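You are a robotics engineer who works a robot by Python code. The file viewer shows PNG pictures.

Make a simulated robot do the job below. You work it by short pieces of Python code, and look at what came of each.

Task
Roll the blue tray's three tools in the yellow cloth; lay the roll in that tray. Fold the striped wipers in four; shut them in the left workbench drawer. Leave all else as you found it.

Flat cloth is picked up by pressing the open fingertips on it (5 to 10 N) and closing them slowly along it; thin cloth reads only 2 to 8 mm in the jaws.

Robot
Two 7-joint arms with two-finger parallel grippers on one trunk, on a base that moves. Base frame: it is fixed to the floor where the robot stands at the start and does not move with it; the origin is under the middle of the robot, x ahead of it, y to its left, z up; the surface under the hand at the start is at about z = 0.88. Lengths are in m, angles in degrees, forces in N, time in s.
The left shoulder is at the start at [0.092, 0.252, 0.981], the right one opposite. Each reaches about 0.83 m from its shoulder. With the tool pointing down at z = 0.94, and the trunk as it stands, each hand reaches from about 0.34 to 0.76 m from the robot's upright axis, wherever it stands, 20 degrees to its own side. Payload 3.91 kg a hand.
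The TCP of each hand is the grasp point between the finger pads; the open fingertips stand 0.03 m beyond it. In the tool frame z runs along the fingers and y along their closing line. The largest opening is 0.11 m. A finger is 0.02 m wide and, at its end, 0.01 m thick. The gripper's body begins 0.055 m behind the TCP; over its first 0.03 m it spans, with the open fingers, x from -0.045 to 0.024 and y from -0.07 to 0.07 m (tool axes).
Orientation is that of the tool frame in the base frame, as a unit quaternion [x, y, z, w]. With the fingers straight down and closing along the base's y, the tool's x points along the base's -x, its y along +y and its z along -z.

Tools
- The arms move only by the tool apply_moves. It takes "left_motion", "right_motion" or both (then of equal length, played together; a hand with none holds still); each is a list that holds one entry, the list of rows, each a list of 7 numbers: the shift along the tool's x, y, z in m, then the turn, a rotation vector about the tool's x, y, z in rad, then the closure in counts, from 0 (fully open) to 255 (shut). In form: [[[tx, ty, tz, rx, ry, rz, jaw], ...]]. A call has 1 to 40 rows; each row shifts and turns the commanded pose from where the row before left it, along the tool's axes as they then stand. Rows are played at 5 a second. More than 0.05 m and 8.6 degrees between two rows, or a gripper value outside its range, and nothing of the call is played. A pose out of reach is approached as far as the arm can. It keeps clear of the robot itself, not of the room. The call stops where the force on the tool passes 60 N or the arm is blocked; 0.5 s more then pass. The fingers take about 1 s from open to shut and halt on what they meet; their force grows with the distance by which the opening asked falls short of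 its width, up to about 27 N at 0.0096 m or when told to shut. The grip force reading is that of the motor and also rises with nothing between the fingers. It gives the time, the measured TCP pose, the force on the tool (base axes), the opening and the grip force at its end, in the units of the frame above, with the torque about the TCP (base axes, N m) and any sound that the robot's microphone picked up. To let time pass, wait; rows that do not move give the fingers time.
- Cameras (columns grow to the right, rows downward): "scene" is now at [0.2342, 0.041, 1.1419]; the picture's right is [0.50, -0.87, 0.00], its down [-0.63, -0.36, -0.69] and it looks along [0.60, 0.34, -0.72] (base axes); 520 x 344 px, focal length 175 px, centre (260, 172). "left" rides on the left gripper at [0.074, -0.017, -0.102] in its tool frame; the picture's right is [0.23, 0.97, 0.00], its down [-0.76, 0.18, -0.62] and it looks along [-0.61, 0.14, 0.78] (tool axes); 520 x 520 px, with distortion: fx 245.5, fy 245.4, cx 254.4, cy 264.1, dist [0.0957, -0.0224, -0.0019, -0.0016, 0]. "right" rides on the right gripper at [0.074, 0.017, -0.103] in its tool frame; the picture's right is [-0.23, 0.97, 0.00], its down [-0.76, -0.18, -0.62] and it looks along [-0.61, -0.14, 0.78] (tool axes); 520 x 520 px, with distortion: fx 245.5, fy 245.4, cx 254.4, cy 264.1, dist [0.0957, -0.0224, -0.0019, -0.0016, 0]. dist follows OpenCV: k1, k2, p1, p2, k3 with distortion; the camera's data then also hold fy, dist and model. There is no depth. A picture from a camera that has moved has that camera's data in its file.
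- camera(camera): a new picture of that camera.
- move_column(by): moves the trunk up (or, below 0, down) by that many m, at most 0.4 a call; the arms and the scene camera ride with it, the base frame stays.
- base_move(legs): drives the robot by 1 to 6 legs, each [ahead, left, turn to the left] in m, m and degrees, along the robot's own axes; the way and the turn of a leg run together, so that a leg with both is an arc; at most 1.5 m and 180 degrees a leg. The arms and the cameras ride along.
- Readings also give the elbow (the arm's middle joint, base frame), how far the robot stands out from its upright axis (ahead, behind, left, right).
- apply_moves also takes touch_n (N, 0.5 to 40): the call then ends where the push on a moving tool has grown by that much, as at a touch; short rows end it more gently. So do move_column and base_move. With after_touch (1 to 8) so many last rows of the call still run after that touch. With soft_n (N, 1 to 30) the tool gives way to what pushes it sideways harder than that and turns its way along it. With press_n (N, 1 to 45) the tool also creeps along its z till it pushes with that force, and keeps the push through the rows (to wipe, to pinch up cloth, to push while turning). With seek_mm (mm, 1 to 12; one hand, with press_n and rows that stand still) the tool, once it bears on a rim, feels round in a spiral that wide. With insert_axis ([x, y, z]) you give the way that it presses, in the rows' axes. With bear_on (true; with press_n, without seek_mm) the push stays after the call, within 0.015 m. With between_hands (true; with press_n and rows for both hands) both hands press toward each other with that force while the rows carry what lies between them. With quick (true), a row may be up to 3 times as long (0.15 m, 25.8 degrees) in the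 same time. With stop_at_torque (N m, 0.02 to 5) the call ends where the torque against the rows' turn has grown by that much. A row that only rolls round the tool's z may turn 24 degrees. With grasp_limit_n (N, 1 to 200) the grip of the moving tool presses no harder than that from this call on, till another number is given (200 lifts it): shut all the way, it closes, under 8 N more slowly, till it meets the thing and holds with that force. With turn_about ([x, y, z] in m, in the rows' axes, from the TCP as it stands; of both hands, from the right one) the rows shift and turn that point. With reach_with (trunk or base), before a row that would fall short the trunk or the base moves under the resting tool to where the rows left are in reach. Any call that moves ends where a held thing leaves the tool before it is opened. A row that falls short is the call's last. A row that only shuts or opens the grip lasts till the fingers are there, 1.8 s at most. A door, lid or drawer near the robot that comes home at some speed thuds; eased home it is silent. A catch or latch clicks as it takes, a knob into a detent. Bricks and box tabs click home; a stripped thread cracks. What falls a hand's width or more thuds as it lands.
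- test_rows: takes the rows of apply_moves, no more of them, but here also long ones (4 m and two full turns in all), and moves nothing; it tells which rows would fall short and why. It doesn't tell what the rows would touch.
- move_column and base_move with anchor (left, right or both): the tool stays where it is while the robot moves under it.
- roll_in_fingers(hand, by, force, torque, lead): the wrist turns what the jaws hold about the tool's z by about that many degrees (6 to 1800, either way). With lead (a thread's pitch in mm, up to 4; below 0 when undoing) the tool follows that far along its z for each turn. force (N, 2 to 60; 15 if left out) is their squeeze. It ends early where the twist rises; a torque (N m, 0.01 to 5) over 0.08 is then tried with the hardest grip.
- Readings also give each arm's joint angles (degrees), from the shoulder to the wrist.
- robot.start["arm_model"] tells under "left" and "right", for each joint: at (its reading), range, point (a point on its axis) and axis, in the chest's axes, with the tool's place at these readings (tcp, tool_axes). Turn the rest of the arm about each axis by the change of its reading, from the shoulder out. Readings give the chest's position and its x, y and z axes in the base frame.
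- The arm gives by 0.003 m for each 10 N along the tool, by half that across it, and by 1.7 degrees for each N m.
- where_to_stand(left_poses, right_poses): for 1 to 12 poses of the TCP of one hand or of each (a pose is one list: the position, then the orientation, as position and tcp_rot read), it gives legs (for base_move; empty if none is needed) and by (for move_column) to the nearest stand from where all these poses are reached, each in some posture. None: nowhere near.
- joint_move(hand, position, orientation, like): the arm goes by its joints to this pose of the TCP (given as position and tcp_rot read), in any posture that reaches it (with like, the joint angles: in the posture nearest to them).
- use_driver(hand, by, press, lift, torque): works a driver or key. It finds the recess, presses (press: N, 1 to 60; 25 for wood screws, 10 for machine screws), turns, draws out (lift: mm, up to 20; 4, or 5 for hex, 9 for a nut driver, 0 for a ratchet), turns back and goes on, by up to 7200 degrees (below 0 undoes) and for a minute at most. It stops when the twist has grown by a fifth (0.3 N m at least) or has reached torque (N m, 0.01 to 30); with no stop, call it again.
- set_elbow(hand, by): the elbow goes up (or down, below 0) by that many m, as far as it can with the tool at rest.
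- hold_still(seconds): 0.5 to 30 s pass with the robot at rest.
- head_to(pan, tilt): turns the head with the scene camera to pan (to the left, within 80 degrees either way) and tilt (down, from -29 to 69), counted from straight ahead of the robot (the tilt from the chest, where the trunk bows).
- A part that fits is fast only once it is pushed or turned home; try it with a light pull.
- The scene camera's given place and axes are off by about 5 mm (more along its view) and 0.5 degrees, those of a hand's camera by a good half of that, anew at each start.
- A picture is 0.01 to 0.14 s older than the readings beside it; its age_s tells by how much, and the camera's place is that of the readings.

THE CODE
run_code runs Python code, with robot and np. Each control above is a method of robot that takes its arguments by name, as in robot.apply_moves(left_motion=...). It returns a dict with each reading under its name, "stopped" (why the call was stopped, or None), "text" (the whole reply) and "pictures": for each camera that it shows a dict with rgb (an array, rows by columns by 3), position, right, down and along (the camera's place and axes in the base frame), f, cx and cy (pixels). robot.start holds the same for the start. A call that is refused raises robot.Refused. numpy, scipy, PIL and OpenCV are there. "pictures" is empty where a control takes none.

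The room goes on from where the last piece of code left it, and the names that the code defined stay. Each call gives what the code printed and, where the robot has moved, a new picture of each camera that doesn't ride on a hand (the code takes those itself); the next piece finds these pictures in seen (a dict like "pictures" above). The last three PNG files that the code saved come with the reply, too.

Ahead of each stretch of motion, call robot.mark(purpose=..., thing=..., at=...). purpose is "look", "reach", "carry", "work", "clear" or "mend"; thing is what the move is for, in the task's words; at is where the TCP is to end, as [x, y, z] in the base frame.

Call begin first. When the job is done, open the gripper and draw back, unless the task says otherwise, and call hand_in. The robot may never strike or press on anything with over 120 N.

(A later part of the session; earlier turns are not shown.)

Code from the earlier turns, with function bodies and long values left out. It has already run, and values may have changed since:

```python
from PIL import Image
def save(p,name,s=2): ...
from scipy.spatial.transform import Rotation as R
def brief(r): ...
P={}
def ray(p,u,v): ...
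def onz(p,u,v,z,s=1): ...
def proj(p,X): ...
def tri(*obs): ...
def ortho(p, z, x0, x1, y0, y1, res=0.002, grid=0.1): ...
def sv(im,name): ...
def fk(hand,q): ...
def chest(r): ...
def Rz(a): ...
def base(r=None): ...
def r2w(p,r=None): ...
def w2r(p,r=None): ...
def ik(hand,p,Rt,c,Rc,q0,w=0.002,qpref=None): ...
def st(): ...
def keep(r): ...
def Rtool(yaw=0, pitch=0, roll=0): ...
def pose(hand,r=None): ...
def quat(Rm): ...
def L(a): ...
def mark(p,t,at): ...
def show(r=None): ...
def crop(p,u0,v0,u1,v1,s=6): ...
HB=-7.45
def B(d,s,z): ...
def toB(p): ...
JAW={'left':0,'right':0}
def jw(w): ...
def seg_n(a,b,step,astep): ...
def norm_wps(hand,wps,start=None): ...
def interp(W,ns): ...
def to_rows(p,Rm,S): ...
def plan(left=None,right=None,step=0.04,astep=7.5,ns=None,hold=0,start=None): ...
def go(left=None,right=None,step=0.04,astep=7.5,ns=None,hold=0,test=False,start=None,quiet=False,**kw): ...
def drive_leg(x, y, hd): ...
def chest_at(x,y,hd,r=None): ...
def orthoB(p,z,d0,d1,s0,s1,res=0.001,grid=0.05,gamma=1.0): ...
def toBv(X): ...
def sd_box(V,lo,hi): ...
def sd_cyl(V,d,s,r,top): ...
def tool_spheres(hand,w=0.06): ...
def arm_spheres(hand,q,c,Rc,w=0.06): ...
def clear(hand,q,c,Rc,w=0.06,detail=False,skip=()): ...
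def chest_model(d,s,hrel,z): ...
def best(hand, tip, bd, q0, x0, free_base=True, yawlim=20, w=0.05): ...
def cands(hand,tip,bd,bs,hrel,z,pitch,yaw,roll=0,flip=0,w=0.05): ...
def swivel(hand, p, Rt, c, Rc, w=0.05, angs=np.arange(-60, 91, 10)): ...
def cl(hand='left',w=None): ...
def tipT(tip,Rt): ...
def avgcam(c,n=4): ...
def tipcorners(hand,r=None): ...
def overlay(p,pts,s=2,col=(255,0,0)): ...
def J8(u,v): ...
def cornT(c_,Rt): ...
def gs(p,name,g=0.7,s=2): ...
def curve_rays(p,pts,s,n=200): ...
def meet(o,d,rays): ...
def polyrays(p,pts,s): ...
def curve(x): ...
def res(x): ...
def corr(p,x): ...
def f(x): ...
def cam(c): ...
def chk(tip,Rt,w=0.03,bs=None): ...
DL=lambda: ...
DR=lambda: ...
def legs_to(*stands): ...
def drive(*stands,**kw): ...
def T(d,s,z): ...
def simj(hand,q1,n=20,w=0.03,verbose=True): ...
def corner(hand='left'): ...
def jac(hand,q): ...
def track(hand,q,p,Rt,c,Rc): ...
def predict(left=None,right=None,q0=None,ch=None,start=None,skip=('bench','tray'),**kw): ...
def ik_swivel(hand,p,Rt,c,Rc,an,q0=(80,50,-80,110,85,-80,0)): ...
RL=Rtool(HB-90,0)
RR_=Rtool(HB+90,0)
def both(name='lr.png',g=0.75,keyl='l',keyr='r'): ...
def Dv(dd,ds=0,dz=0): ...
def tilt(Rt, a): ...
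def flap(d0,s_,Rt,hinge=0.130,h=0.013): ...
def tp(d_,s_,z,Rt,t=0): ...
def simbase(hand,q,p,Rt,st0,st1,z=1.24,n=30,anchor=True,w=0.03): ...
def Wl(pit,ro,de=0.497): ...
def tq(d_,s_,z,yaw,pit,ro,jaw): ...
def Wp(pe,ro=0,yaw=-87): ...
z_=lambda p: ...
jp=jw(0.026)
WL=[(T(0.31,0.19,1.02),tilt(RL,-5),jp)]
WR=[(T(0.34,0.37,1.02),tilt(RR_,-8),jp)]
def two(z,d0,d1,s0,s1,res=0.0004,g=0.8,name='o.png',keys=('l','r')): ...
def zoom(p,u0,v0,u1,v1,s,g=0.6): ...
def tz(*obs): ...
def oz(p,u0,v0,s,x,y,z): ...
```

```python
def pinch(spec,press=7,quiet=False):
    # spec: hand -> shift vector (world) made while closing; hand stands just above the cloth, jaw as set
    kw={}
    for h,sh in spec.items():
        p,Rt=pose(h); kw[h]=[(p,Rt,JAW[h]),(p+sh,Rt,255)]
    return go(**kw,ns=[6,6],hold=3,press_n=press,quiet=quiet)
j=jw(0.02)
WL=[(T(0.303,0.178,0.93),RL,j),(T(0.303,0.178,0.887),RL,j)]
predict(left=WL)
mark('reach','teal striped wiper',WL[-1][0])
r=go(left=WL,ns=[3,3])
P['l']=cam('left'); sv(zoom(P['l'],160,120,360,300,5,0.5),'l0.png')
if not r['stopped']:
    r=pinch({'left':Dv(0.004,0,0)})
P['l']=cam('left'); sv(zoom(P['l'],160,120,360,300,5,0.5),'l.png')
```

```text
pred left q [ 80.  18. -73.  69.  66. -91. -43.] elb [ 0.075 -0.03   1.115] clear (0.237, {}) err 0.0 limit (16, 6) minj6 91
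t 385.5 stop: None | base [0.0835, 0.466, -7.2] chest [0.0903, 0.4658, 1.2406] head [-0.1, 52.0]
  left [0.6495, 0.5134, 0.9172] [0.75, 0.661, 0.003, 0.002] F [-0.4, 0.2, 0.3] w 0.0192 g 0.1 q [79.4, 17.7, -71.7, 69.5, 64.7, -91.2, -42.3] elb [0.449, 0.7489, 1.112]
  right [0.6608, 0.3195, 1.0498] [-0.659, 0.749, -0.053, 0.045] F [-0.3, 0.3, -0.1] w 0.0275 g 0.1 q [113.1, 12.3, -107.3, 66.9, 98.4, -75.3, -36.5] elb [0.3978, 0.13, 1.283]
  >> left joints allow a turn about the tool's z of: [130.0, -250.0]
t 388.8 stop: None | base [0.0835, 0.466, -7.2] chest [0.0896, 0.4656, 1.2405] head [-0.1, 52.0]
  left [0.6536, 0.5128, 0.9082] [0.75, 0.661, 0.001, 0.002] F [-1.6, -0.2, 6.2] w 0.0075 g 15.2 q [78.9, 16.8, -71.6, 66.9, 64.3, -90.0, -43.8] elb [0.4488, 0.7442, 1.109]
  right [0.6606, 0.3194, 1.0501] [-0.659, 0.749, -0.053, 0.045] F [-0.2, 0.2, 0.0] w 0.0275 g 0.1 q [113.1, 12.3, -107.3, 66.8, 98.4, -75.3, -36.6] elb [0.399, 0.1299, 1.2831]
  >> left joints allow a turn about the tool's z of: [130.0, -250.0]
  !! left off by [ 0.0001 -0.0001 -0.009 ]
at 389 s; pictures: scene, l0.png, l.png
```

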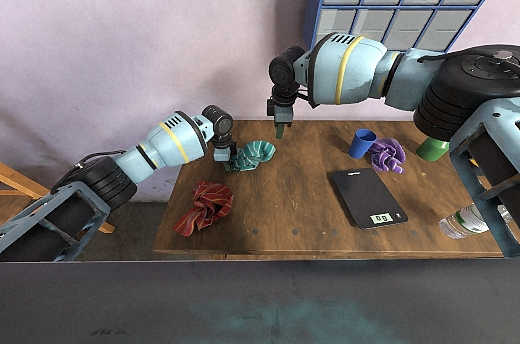

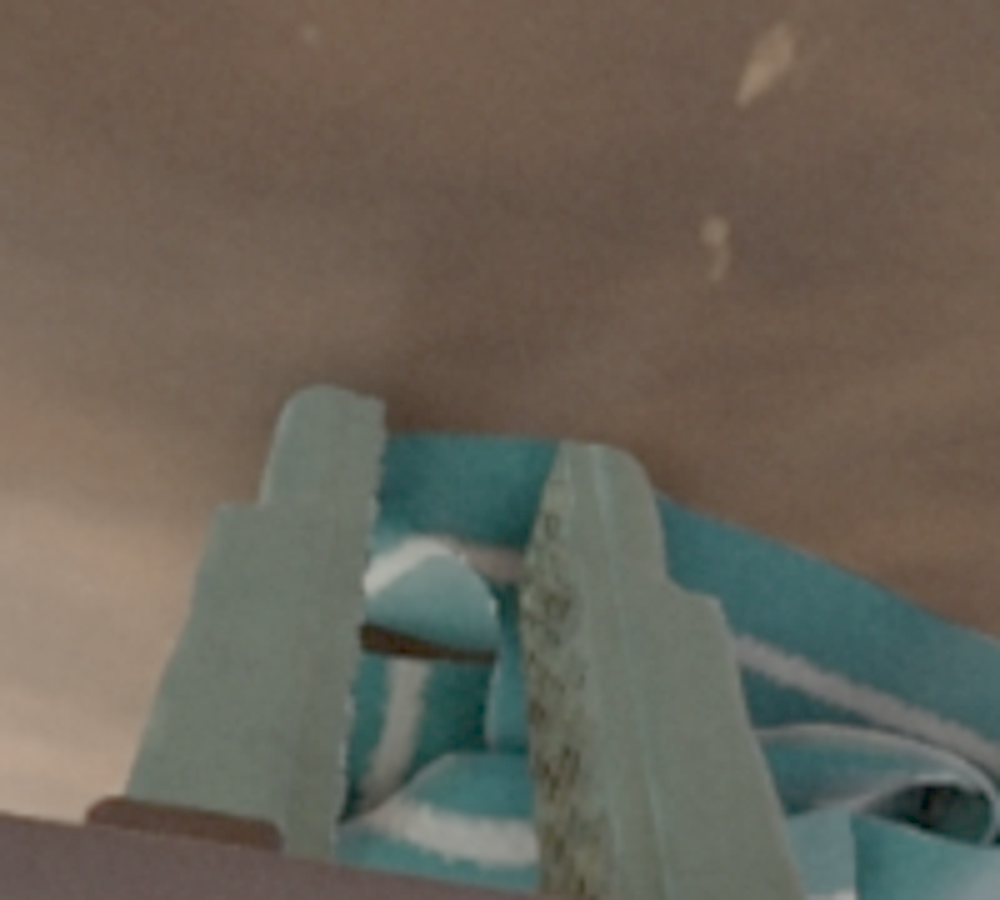

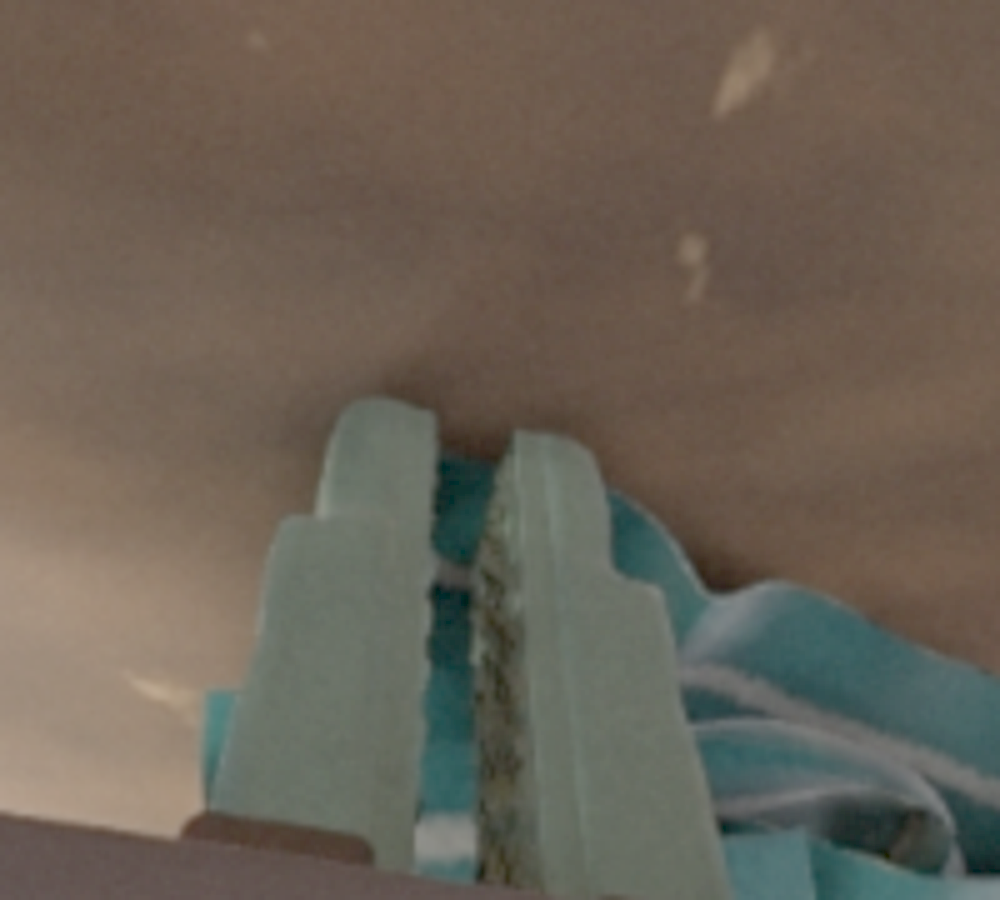

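```python
p0,R0=pose('left')
mark('work','teal striped wiper',p0+Dv(-0.005,0,0.04))
r=go(left=[(p0,R0,255),(p0+Dv(-0.005,0,0.04),R0,255)],ns=[3,4])
P['l']=cam('left'); sv(zoom(P['l'],160,120,360,300,5,0.5),'l.png'); sv(zoom(avgcam('scene'),195,125,285,190,12,0.7),'s.png')
```

```text
t 390.7 stop: None | base [0.0835, 0.466, -7.2] chest [0.0904, 0.4657, 1.2405] head [-0.1, 52.0]
  left [0.6493, 0.5138, 0.9445] [0.749, 0.663, 0.002, 0.002] F [-0.4, 0.1, -0.3] w 0.0075 g 15.1 q [81.0, 18.2, -70.0, 71.5, 65.7, -94.4, -41.3] elb [0.4531, 0.7519, 1.1221]
  right [0.6611, 0.3194, 1.0502] [-0.659, 0.749, -0.053, 0.045] F [0.1, 0.4, -0.2] w 0.0275 g 0.1 q [113.1, 12.3, -107.3, 66.8, 98.4, -75.3, -36.6] elb [0.3982, 0.1299, 1.283]
  >> left joints allow a turn about the tool's z of: [130.0, -230.0]
at 391 s; pictures: scene, l.png, s.png
```

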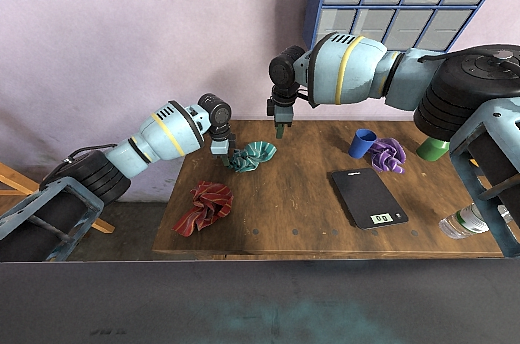

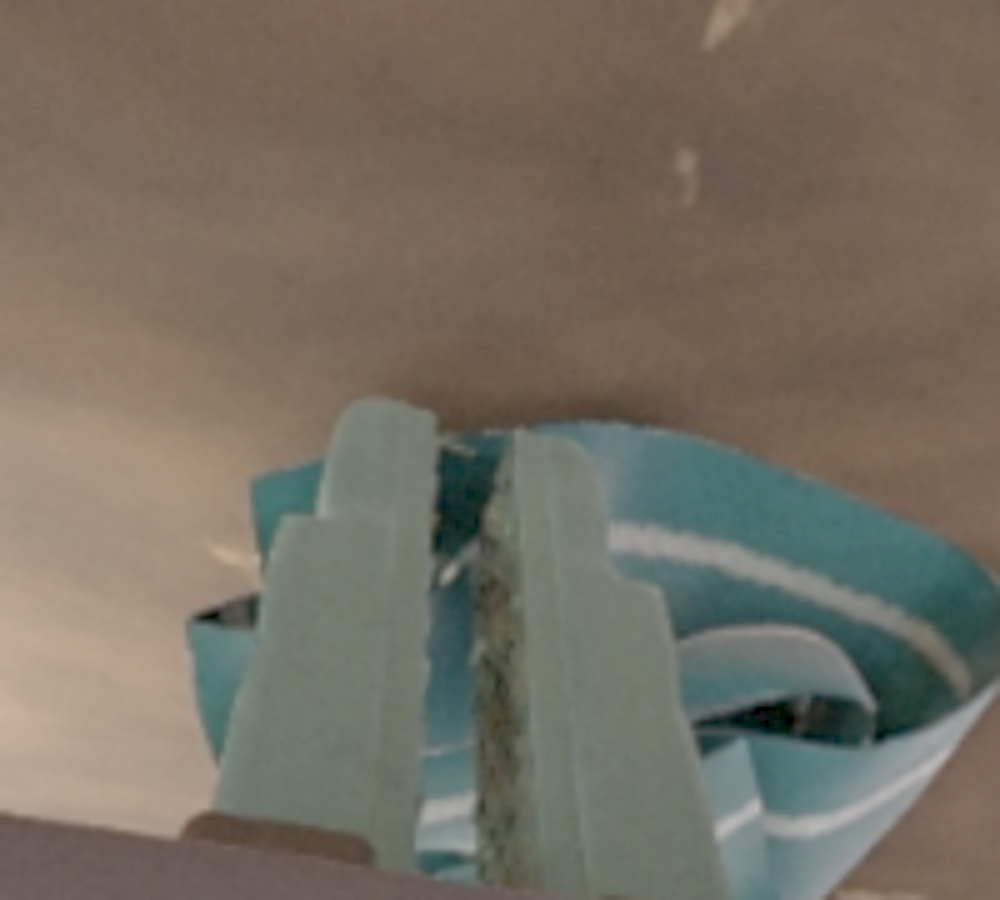

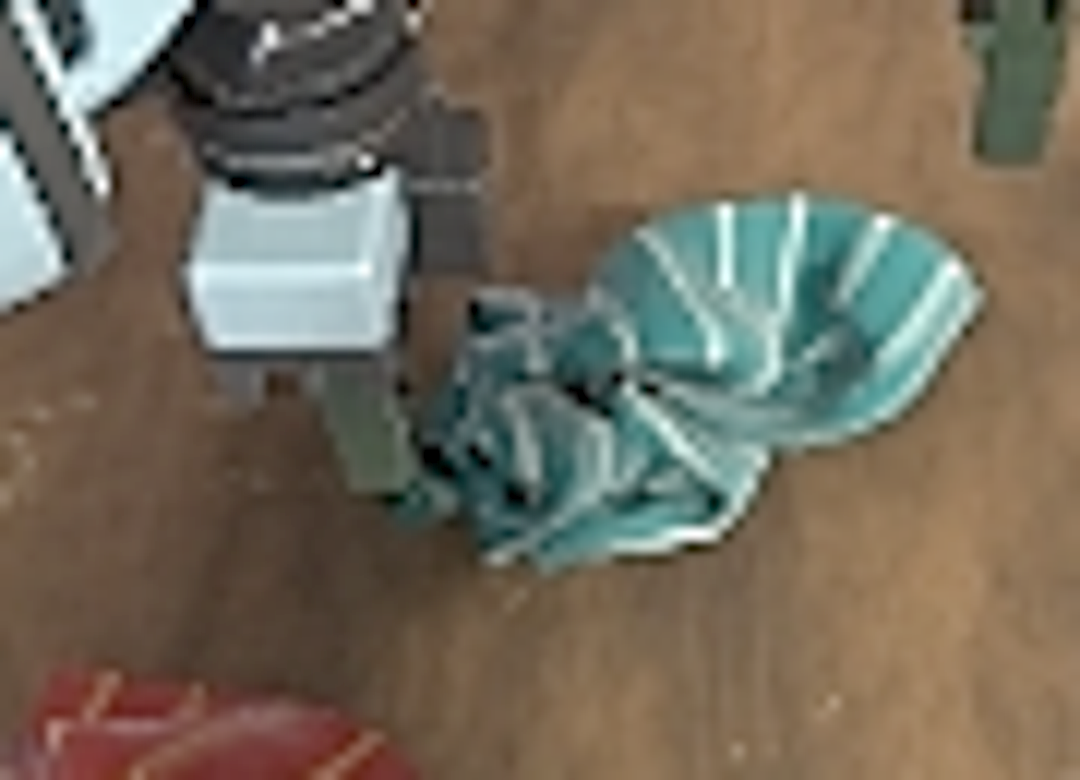

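```python
WL=[tq(0.29,0.21,1.05,-90,10,0,255),tq(0.24,0.30,1.27,-90,45,0,255)]
WR=[tq(0.29,0.45,1.04,90,20,0,None),tq(0.22,0.52,1.05,90,35,0,None)]
o=predict(left=WL,right=WR)
go(left=WL,right=WR,test=True)
```

```text
pred left q [ 95.  15. -39.  85.  94. -96. -22.] elb [ 0.099 -0.024  1.209] clear (0.215, {}) err 0.0 limit (12, 6) minj6 96
  pred right q [106.  60. -95. 101. 119. -66. -56.] elb [-0.032  0.823  1.243] clear (0.085, {}) err 0.0 limit (41, 6) minj6 66
10 rows: every row is in reach
at 391 s; pictures: scene
```

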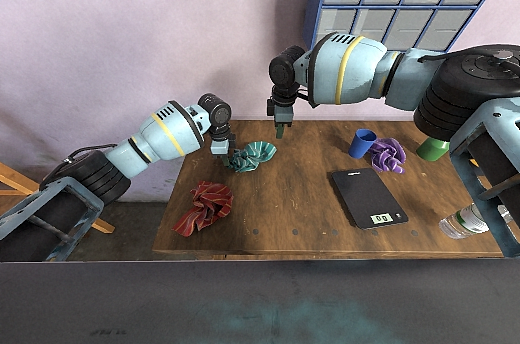

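```python
mark('work','teal striped wiper',WL[-1][0])
r=go(left=WL,right=WR,ns=[6,9],hold=3)
P['s']=avgcam('scene'); P['r']=avgcam('right'); P['l']=cam('left')
sv(zoom(P['s'],200,30,340,210,6,0.7),'s.png'); gs(P['r'],'r.png',0.8)
```

```text
t 395.1 stop: None | base [0.0835, 0.466, -7.2] chest [0.0902, 0.4657, 1.2407] head [-0.1, 52.0]
  left [0.5733, 0.4208, 1.2909] [0.696, 0.608, -0.289, 0.251] F [-0.8, 0.4, -0.8] w 0.0075 g 15.5 q [94.6, 15.1, -39.5, 84.6, 94.6, -95.6, -22.1] elb [0.4729, 0.741, 1.21]
  right [0.5203, 0.1667, 1.0736] [-0.629, 0.718, 0.198, 0.225] F [-0.1, 0.6, -0.3] w 0.0275 g 0.0 q [104.6, 60.5, -93.0, 100.7, 118.6, -66.5, -55.9] elb [0.232, -0.0831, 1.239]
  >> left joints allow a turn about the tool's z of: [150.0, -190.0]
  >> right joints allow a turn about the tool's z of: [250.0, -120.0]
at 397 s; pictures: scene, s.png, r.png
```

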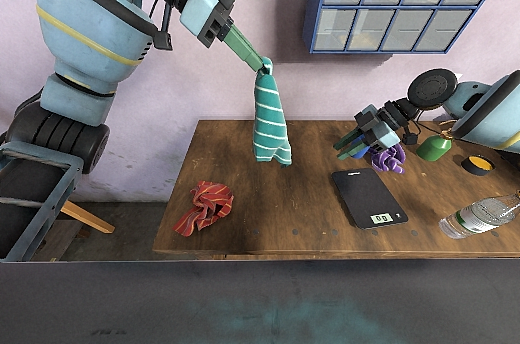

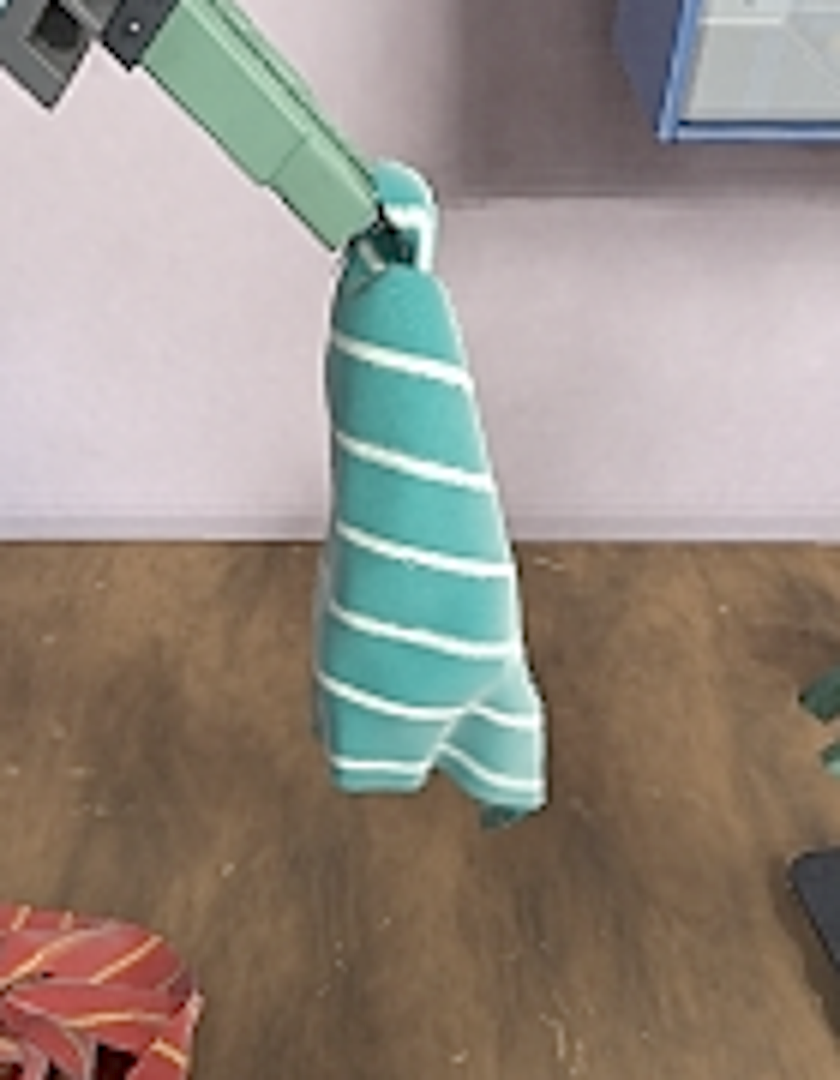

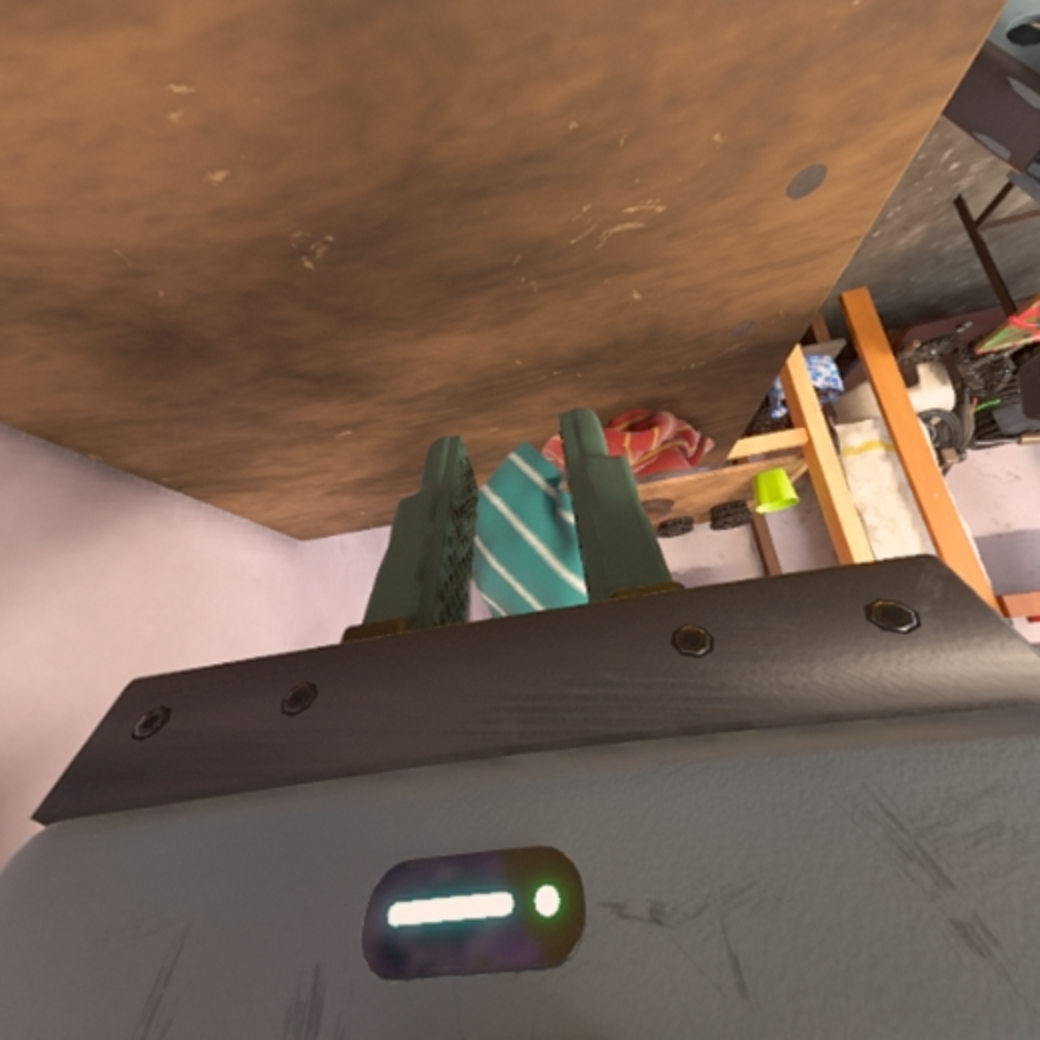

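```python
P['l']=avgcam('left'); gs(P['l'],'l.png',0.7)
print('bottom',tz((P['s'],200,30,6,487,828),(P['r'],0,0,2,527,443)))
```

```text
bottom (array([0.2318, 0.3633, 0.9683]), [0.002, 0.002])
at 397 s; pictures: l.png
```

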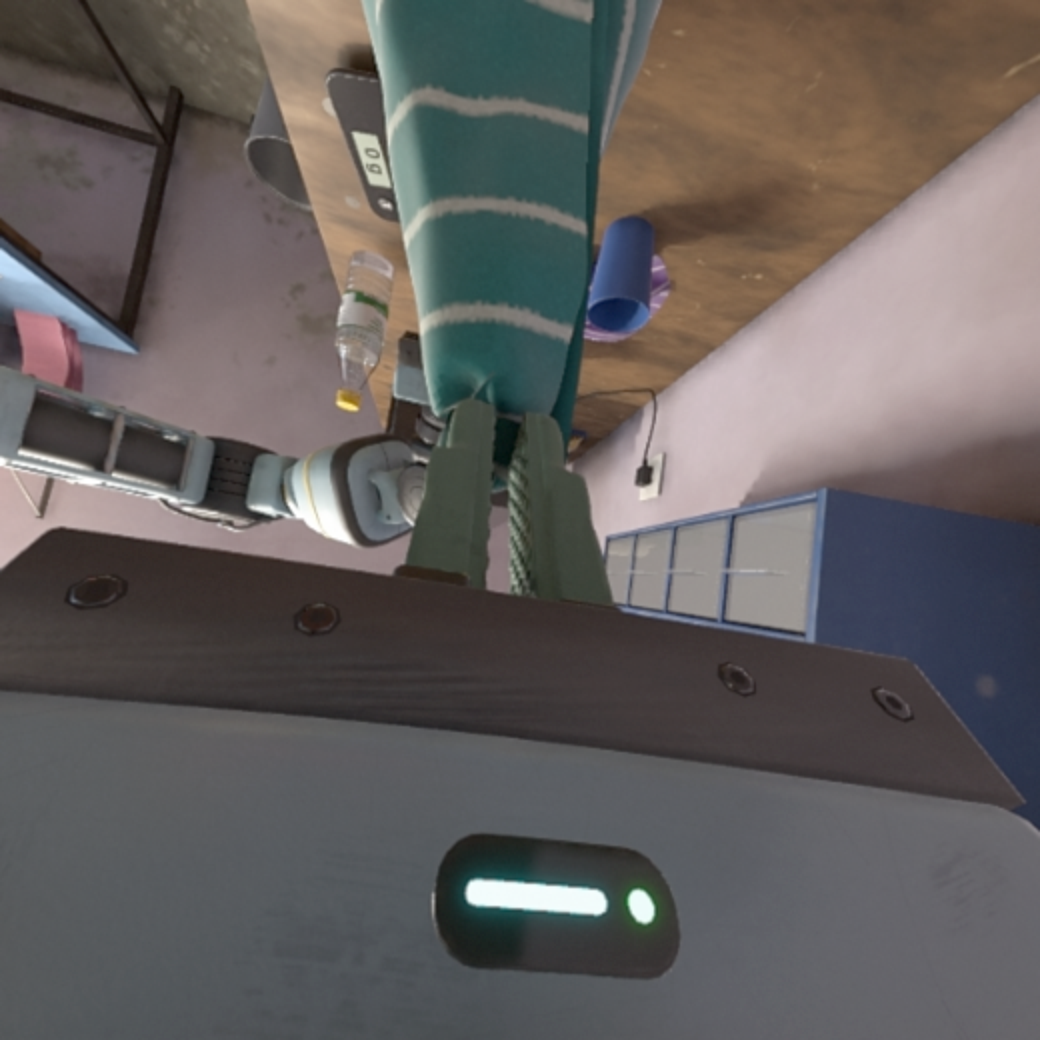

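```python
def Rax(yaw,az=0,t=0):
    # upright tool of heading HB+yaw, whose tips are then leaned by t degrees toward azimuth az (0: +s right, 90: +d far)
    v=Dv(np.sin(np.radians(az)),np.cos(np.radians(az)),0); ax=np.cross([0,0,-1],v)
    return R.from_rotvec(ax*np.radians(t)).as_matrix()@Rtool(HB+yaw,0)
def ta(d_,s_,z,yaw,az=0,t=0,jaw=None):
    Rt=Rax(yaw,az,t); return (tipT(B(d_,s_,z),Rt),Rt,jaw)
WL=[ta(0.22,0.29,1.26,-30,10,35,255),ta(0.21,0.28,1.25,30,20,25,255),ta(0.20,0.27,1.25,85,20,22,255)]
WR=[tq(0.21,0.51,1.04,90,45,0,None),tq(0.2,0.50,1.035,90,55,0,None),tq(0.19,0.48,1.03,90,62,0,jw(0.03))]
o=predict(left=WL,right=WR)
r=go(left=WL,right=WR,test=True)
```

```text
pred left q [ 103.   17.  -49.   95.   90. -109.  162.] elb [ 0.098 -0.03   1.253] clear (0.224, {}) err 0.0 limit (6, 6) minj6 95
  pred right q [ 86.  66. -86. 103. 142. -52. -80.] elb [-0.064  0.839  1.19 ] clear (0.025, {'bottle': (0.025, 22)}) err 0.0 limit (22, 5) minj6 52
24 rows: every row is in reach
at 397 s; pictures: scene
```

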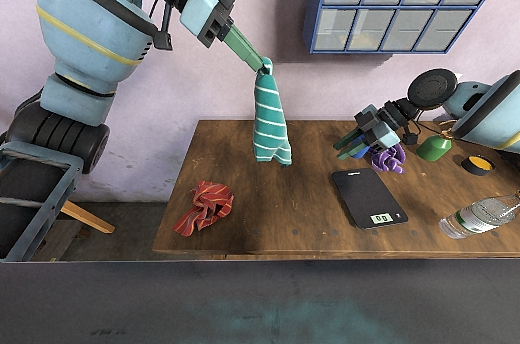

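```python
WL=[ta(0.22,0.29,1.26,-30,10,35,255),ta(0.21,0.28,1.25,25,20,25,255),ta(0.20,0.27,1.25,75,20,22,255)]
WR=[tq(0.21,0.50,1.05,90,45,0,None),tq(0.2,0.47,1.05,90,54,0,None),tq(0.19,0.44,1.05,90,60,0,jw(0.03))]
o=predict(left=WL,right=WR)
mark('work','teal striped wiper',WL[-1][0])
r=go(left=WL,right=WR,hold=4)
def three(g=0.7,box=(190,30,340,210)):
    P['s']=avgcam('scene'); P['r']=avgcam('right'); P['l']=avgcam('left')
    sv(zoom(P['s'],*box,6,g),'s.png'); sv(zoom(P['r'],0,0,520,320,2,0.8),'r.png'); sv(zoom(P['l'],0,0,520,320,2,0.6),'l.png')
three()
```

```text
pred left q [ 103.   17.  -49.   95.   90. -109.  152.] elb [ 0.098 -0.03   1.253] clear (0.224, {}) err 0.0 limit (6, 6) minj6 95
  pred right q [ 91.  62. -87. 107. 136. -48. -69.] elb [-0.044  0.828  1.197] clear (0.038, {'bottle': (0.038, 23)}) err 0.0001 limit (28, 5) minj6 48
t 402.3 stop: None | base [0.0835, 0.466, -7.2] chest [0.0898, 0.4655, 1.2412] head [-0.1, 52.0]
  left [0.5329, 0.4462, 1.2782] [-0.546, 0.816, -0.177, -0.069] F [-0.4, 0.0, -0.2] w 0.0017 g 27.2 q [109.8, 21.3, -59.9, 94.6, 97.4, -99.9, 151.4] elb [0.4652, 0.7699, 1.2891]
  right [0.5007, 0.2421, 1.0652] [-0.569, 0.651, 0.331, 0.378] F [-0.1, 0.5, 0.0] w 0.0306 g 0.0 q [90.5, 61.9, -87.4, 106.8, 136.9, -47.8, -69.7] elb [0.221, -0.0859, 1.1979]
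  >> left joints allow a turn about the tool's z of: [320.0, -20.0]
  >> right joints allow a turn about the tool's z of: [260.0, -110.0]
at 405 s; pictures: scene, s.png, r.png, l.png
```

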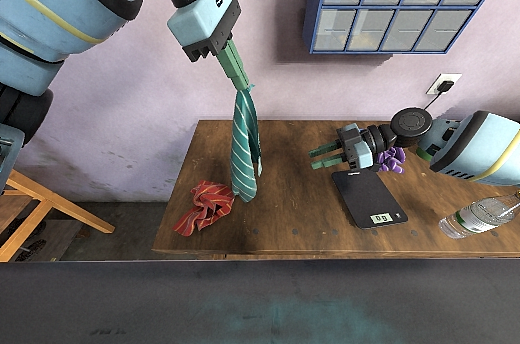

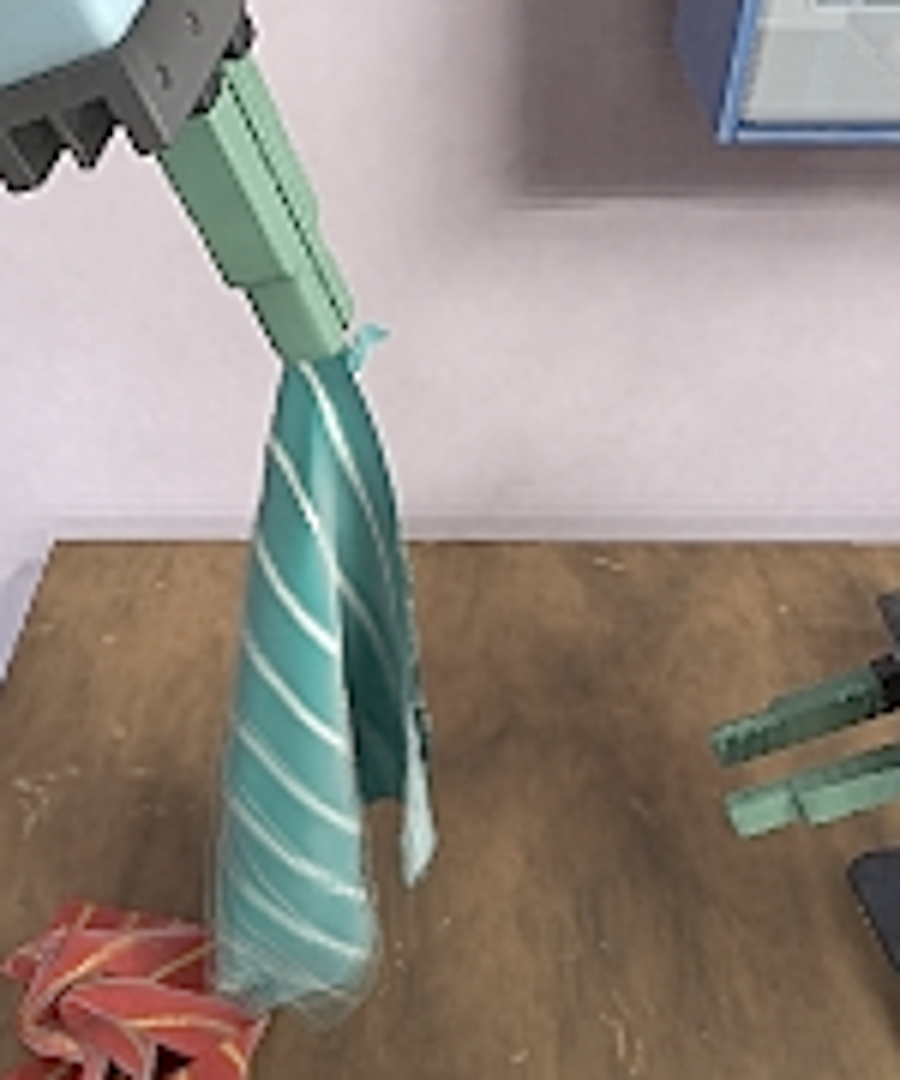

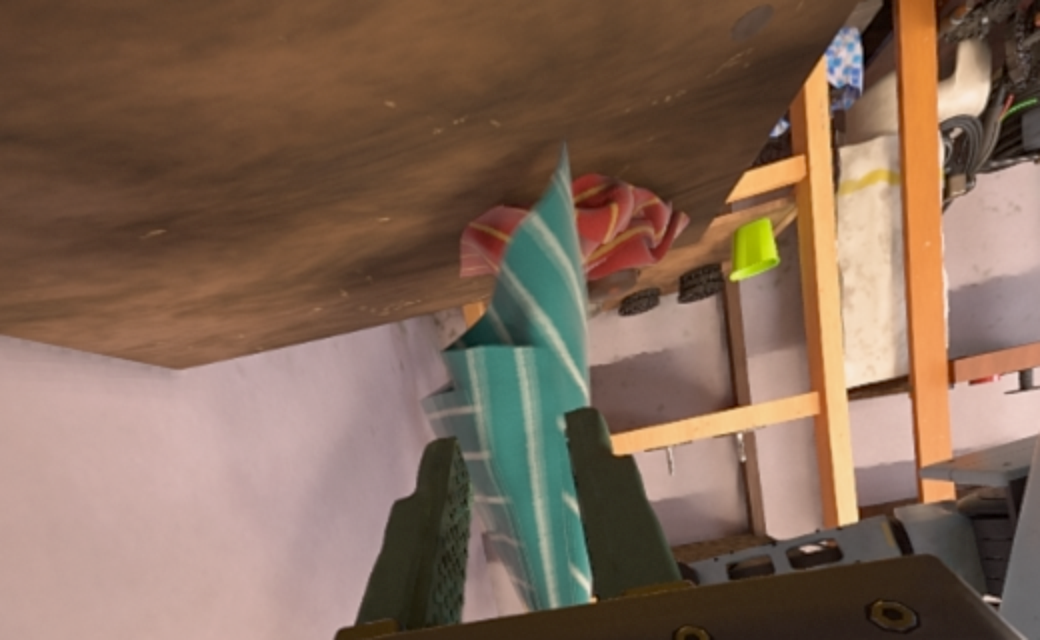

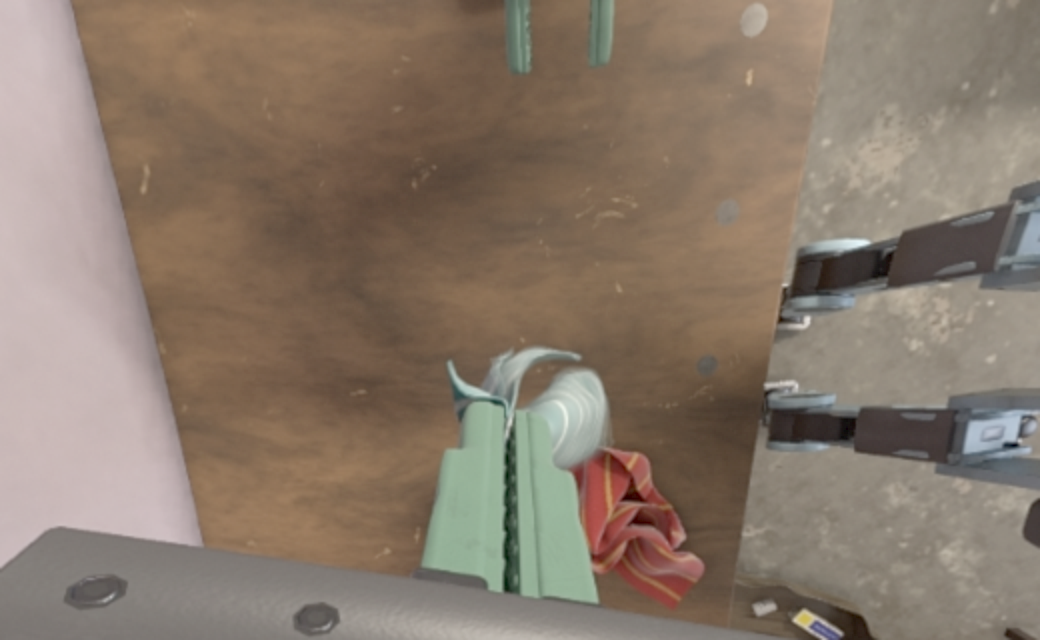

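```python
r=keep(robot.hold_still(seconds=2.5)); show()
P['s']=cam('scene'); P['r']=cam('right'); P['l']=cam('left')
sv(zoom(P['s'],215,75,285,215,8,0.7),'s.png'); sv(zoom(P['r'],190,60,330,310,5,0.8),'r.png'); sv(zoom(P['l'],200,150,330,260,8,1.0),'l.png')
```

```text
t 409.1 stop: None | base [0.0835, 0.466, -7.2] chest [0.0898, 0.4655, 1.2412] head [-0.1, 52.0]
  left [0.5329, 0.4461, 1.2782] [-0.545, 0.817, -0.177, -0.069] F [-0.5, 0.2, -0.1] w 0.0017 g 26.6 q [109.8, 21.3, -59.9, 94.6, 97.4, -99.9, 151.4] elb [0.4652, 0.7699, 1.2891]
  right [0.5007, 0.242, 1.0652] [-0.569, 0.651, 0.331, 0.378] F [-0.1, 0.6, -0.1] w 0.0306 g 0.1 q [90.5, 61.9, -87.4, 106.8, 136.9, -47.8, -69.7] elb [0.221, -0.0859, 1.1979]
at 409 s; pictures: scene, s.png, r.png, l.png
```

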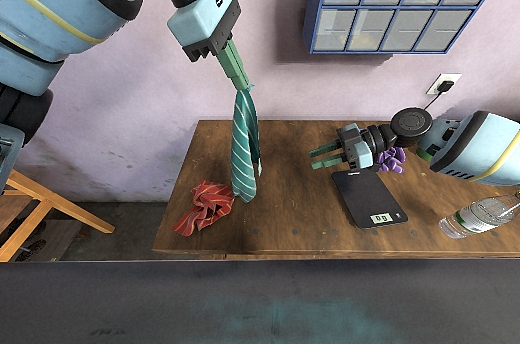

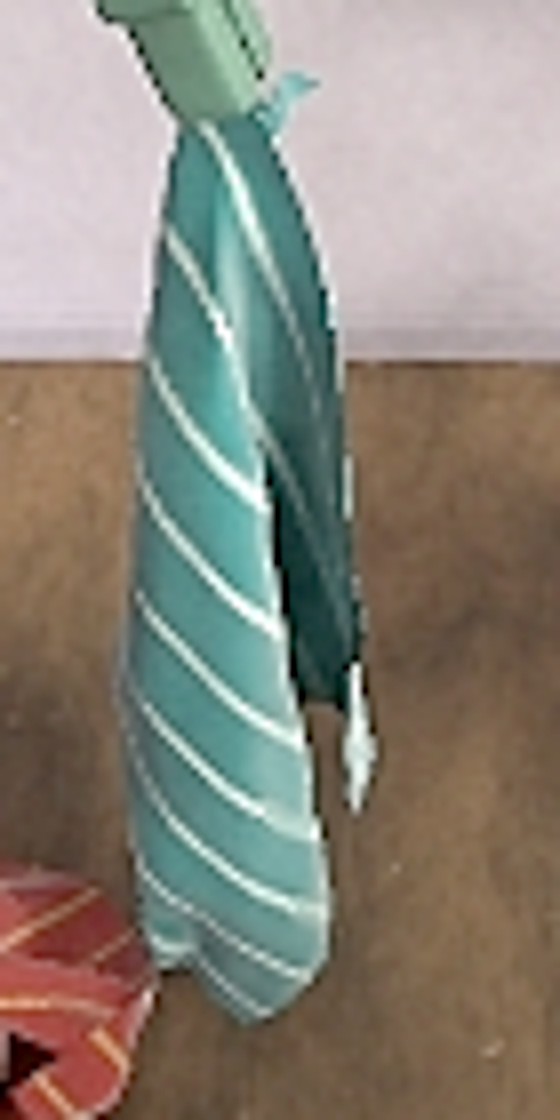

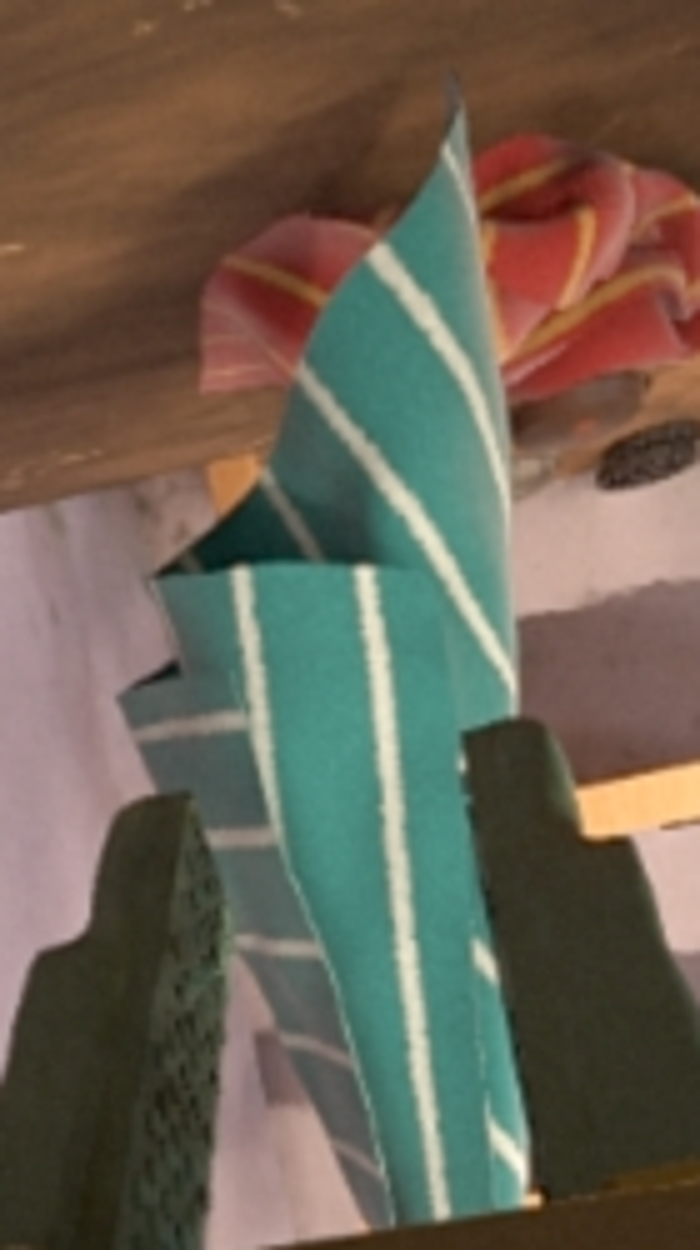

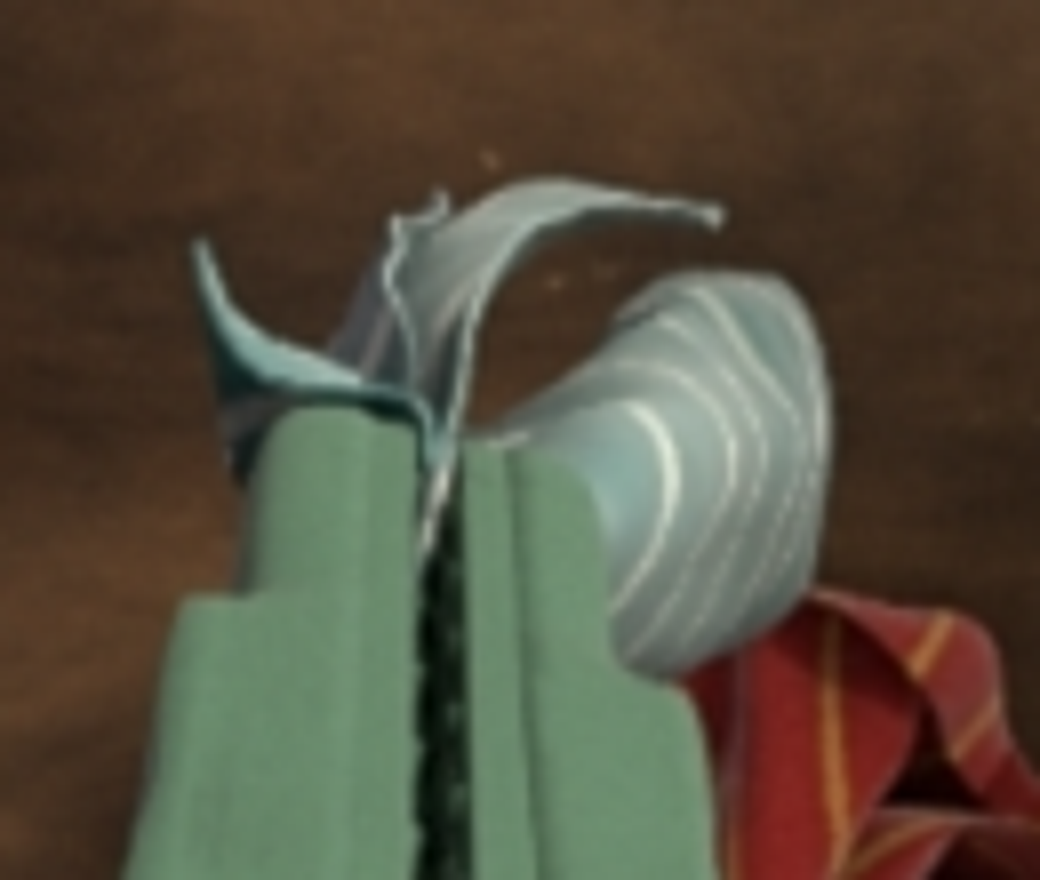

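```python
print('K2',tz((P['l'],200,150,8,720,215),(P['r'],190,60,5,435,572),(P['s'],215,75,8,357,812)))
print('K2 lr',tz((P['l'],200,150,8,720,215),(P['r'],190,60,5,435,572)))
print('K2 sr',tz((P['s'],215,75,8,357,812),(P['r'],190,60,5,435,572)))
print('flap 2nd stripe',tz((P['l'],200,150,8,520,182),(P['r'],190,60,5,240,568)))
print('C',tz((P['s'],215,75,8,248,1022),(P['r'],190,60,5,452,72)))
print('K4?',tz((P['l'],200,150,8,440,195),(P['r'],190,60,5,120,697)))
print('lobe right side', [oz(P['l'],200,150,8,740,272,z) for z in (0.98,1.02,1.06)])
print('lobe near side', [oz(P['l'],200,150,8,830,420,z) for z in (0.98,1.02,1.06)])
```

```text
K2 (array([0.1765, 0.2961, 0.997 ]), [0.0034, 0.0034, 0.003])
K2 lr (array([0.176 , 0.2987, 0.9966]), [0.0027, 0.0027])
K2 sr (array([0.1751, 0.2937, 0.9971]), [0.0023, 0.0023])
flap 2nd stripe (array([0.2167, 0.3055, 0.9874]), [0.0009, 0.0009])
C (array([0.1514, 0.2482, 0.88  ]), [0.003, 0.003])
K4? (array([0.2399, 0.3051, 1.0076]), [0.0095, 0.0095])
lobe right side [array([0.1745, 0.2885, 0.98  ]), array([0.1747, 0.2887, 1.02  ]), array([0.1749, 0.2889, 1.06  ])]
lobe near side [array([0.1554, 0.2602, 0.98  ]), array([0.1574, 0.2631, 1.02  ]), array([0.1595, 0.266 , 1.06  ])]
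at 409 s; pictures: none, as the robot has not moved
```

```python
j=jw(0.022)
for yaw,pit in ((15,75),(25,75),(20,65)):
    Rg=Rtool(HB+yaw,pit); tipg=B(0.198,0.300,1.006); pre=tipg-0.06*Rg[:,2]
    WR=[tq(0.15,0.38,1.035,55,70,0,j),(tipT(pre,Rg),Rg,j),(tipT(tipg,Rg),Rg,j)]
    predict(right=WR); r=go(right=WR,test=True)
```

```text
pred right q [ 39.  20. -66. 127. -30. -76.  58.] elb [-0.07   0.636  0.953] clear (0.04, {'bottle': (0.04, 23)}) err 0.0002 limit (1, 4) minj6 9
13 rows: every row is in reach
  pred right q [ 41.  27. -65. 129. -20. -65.  57.] elb [-0.067  0.675  0.97 ] clear (0.04, {'bottle': (0.04, 23)}) err 0.0002 limit (1, 4) minj6 9
12 rows: every row is in reach
  pred right q [ 50.  23. -68. 130. -10. -82.  58.] elb [-0.025  0.655  0.99 ] clear (0.04, {'bottle': (0.04, 23)}) err 0.0036 limit (1, 4) minj6 9
12 rows: right hand would fall short: row 8, 9, 10, 11, 12 (row 8: joint 3, 4, 5 at its end (1 is at the shoulder); short by 0.008 m and 4.0 degrees; another posture of the arm reaches the last pose; with reach_with the robot looks for a place from which the rows are in reach)
at 409 s; pictures: scene
```

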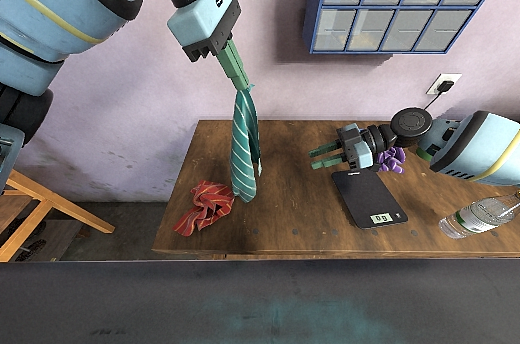

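```python
j=jw(0.022)
WL=[ta(0.23,0.28,1.253,78,20,22,255),ta(0.26,0.29,1.257,81,20,22,255),ta(0.28,0.295,1.26,84,20,22,255)]
for yaw,pit in ((25,75),(35,80),(30,85)):
    Rg=Rtool(HB+yaw,pit); tipg=B(0.28,0.325,1.016); pre=tipg-0.065*Rtool(HB+12,90)[:,2]
    WR=[tq(0.19,0.41,1.03,65,48,0,j),tq(0.19,0.37,1.02,38,52,0,j),(tipT(pre,Rg),Rg,j)]
    o=predict(left=WL,right=WR); r=go(left=WL,right=WR,test=True)
    o=predict(right=WR+[(tipT(tipg,Rg),Rg,j)])
```

```text
pred left q [113.  12. -63.  70.  93. -99. 146.] elb [0.096 0.002 1.307] clear (0.184, {}) err 0.0002 limit (15, 6) minj6 99
  pred right q [ 74.  39. -94. 131. -17. -69.  86.] elb [0.016 0.736 1.099] clear (0.024, {'bottle': (0.024, 28)}) err 0.0001 limit (8, 4) minj6 29
12 rows: every row is in reach
  pred right q [ 77.  35. -92. 119. -12. -60.  86.] elb [0.036 0.717 1.11 ] clear (0.024, {'bottle': (0.024, 28)}) err 0.0001 limit (8, 4) minj6 29
  pred left q [113.  12. -63.  70.  93. -99. 146.] elb [0.096 0.002 1.307] clear (0.184, {}) err 0.0002 limit (15, 6) minj6 99
  pred right q [ 68.  45. -90. 129. -25. -50.  86.] elb [-0.014  0.765  1.092] clear (0.018, {'bottle': (0.018, 28)}) err 0.0001 limit (8, 4) minj6 29
12 rows: every row is in reach
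  pred right q [ 73.  40. -88. 117. -20. -43.  87.] elb [0.012 0.741 1.099] clear (0.018, {'bottle': (0.018, 28)}) err 0.0001 limit (8, 4) minj6 29
  pred left q [113.  12. -63.  70.  93. -99. 146.] elb [0.096 0.002 1.307] clear (0.184, {}) err 0.0002 limit (15, 6) minj6 99
  pred right q [ 65.  43. -91. 127. -35. -57.  91.] elb [-0.015  0.752  1.073] clear (0.019, {'bottle': (0.019, 28)}) err 0.0001 limit (8, 4) minj6 29
13 rows: every row is in reach
  pred right q [ 69.  38. -89. 116. -31. -49.  93.] elb [0.01  0.729 1.081] clear (0.019, {'bottle': (0.019, 28)}) err 0.0001 limit (8, 4) minj6 29
at 409 s; pictures: scene
```

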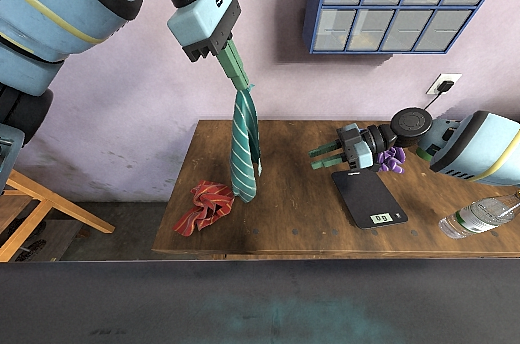

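```python
WL=[ta(0.23,0.265,1.256,78,20,22,255),ta(0.26,0.26,1.263,81,20,22,255),ta(0.28,0.26,1.27,84,20,22,255)]
for yaw,pit,w1,w2 in ((25,78,(0.18,0.385,1.04,75,42),(0.18,0.34,1.03,42,48)),(25,78,(0.17,0.37,1.05,72,38),(0.18,0.33,1.04,35,45)),(25,80,(0.17,0.36,1.05,80,35),(0.18,0.325,1.04,30,42))):
    Rg=Rtool(HB+yaw,pit); tipg=B(0.28,0.29,1.026); pre=tipg-0.07*Rtool(HB+12,90)[:,2]
    WR=[tq(*w1,0,j),tq(*w2,0,j),(tipT(pre,Rg),Rg,j)]
    o=predict(left=WL,right=WR); r=go(left=WL,right=WR,test=True)
```

```text
pred left q [ 113.   16.  -62.   72.   95. -101.  144.] elb [ 0.091 -0.023  1.308] clear (0.203, {}) err 0.0001 limit (14, 6) minj6 100
  pred right q [ 78.  32. -99. 129. -19. -74.  90.] elb [0.042 0.701 1.104] clear (0.05, {'bottle': (0.05, 28)}) err 0.0001 limit (9, 4) minj6 35
14 rows: every row is in reach
  pred left q [ 113.   16.  -62.   72.   95. -101.  144.] elb [ 0.091 -0.023  1.308] clear (0.203, {}) err 0.0001 limit (14, 6) minj6 100
  pred right q [  85.   31. -107.  129.  -18.  -77.   97.] elb [0.06  0.694 1.137] clear (0.056, {'bottle': (0.056, 23)}) err 0.0 limit (9, 4) minj6 38
15 rows: every row is in reach
  pred left q [ 113.   16.  -62.   72.   95. -101.  144.] elb [ 0.091 -0.023  1.308] clear (0.203, {}) err 0.0001 limit (14, 6) minj6 100
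  pred right q [  89.   29. -112.  128.  -21.  -79.  103.] elb [0.069 0.687 1.154] clear (0.057, {'bottle': (0.057, 23)}) err 0.0 limit (10, 4) minj6 42
17 rows: every row is in reach
at 409 s; pictures: scene
```

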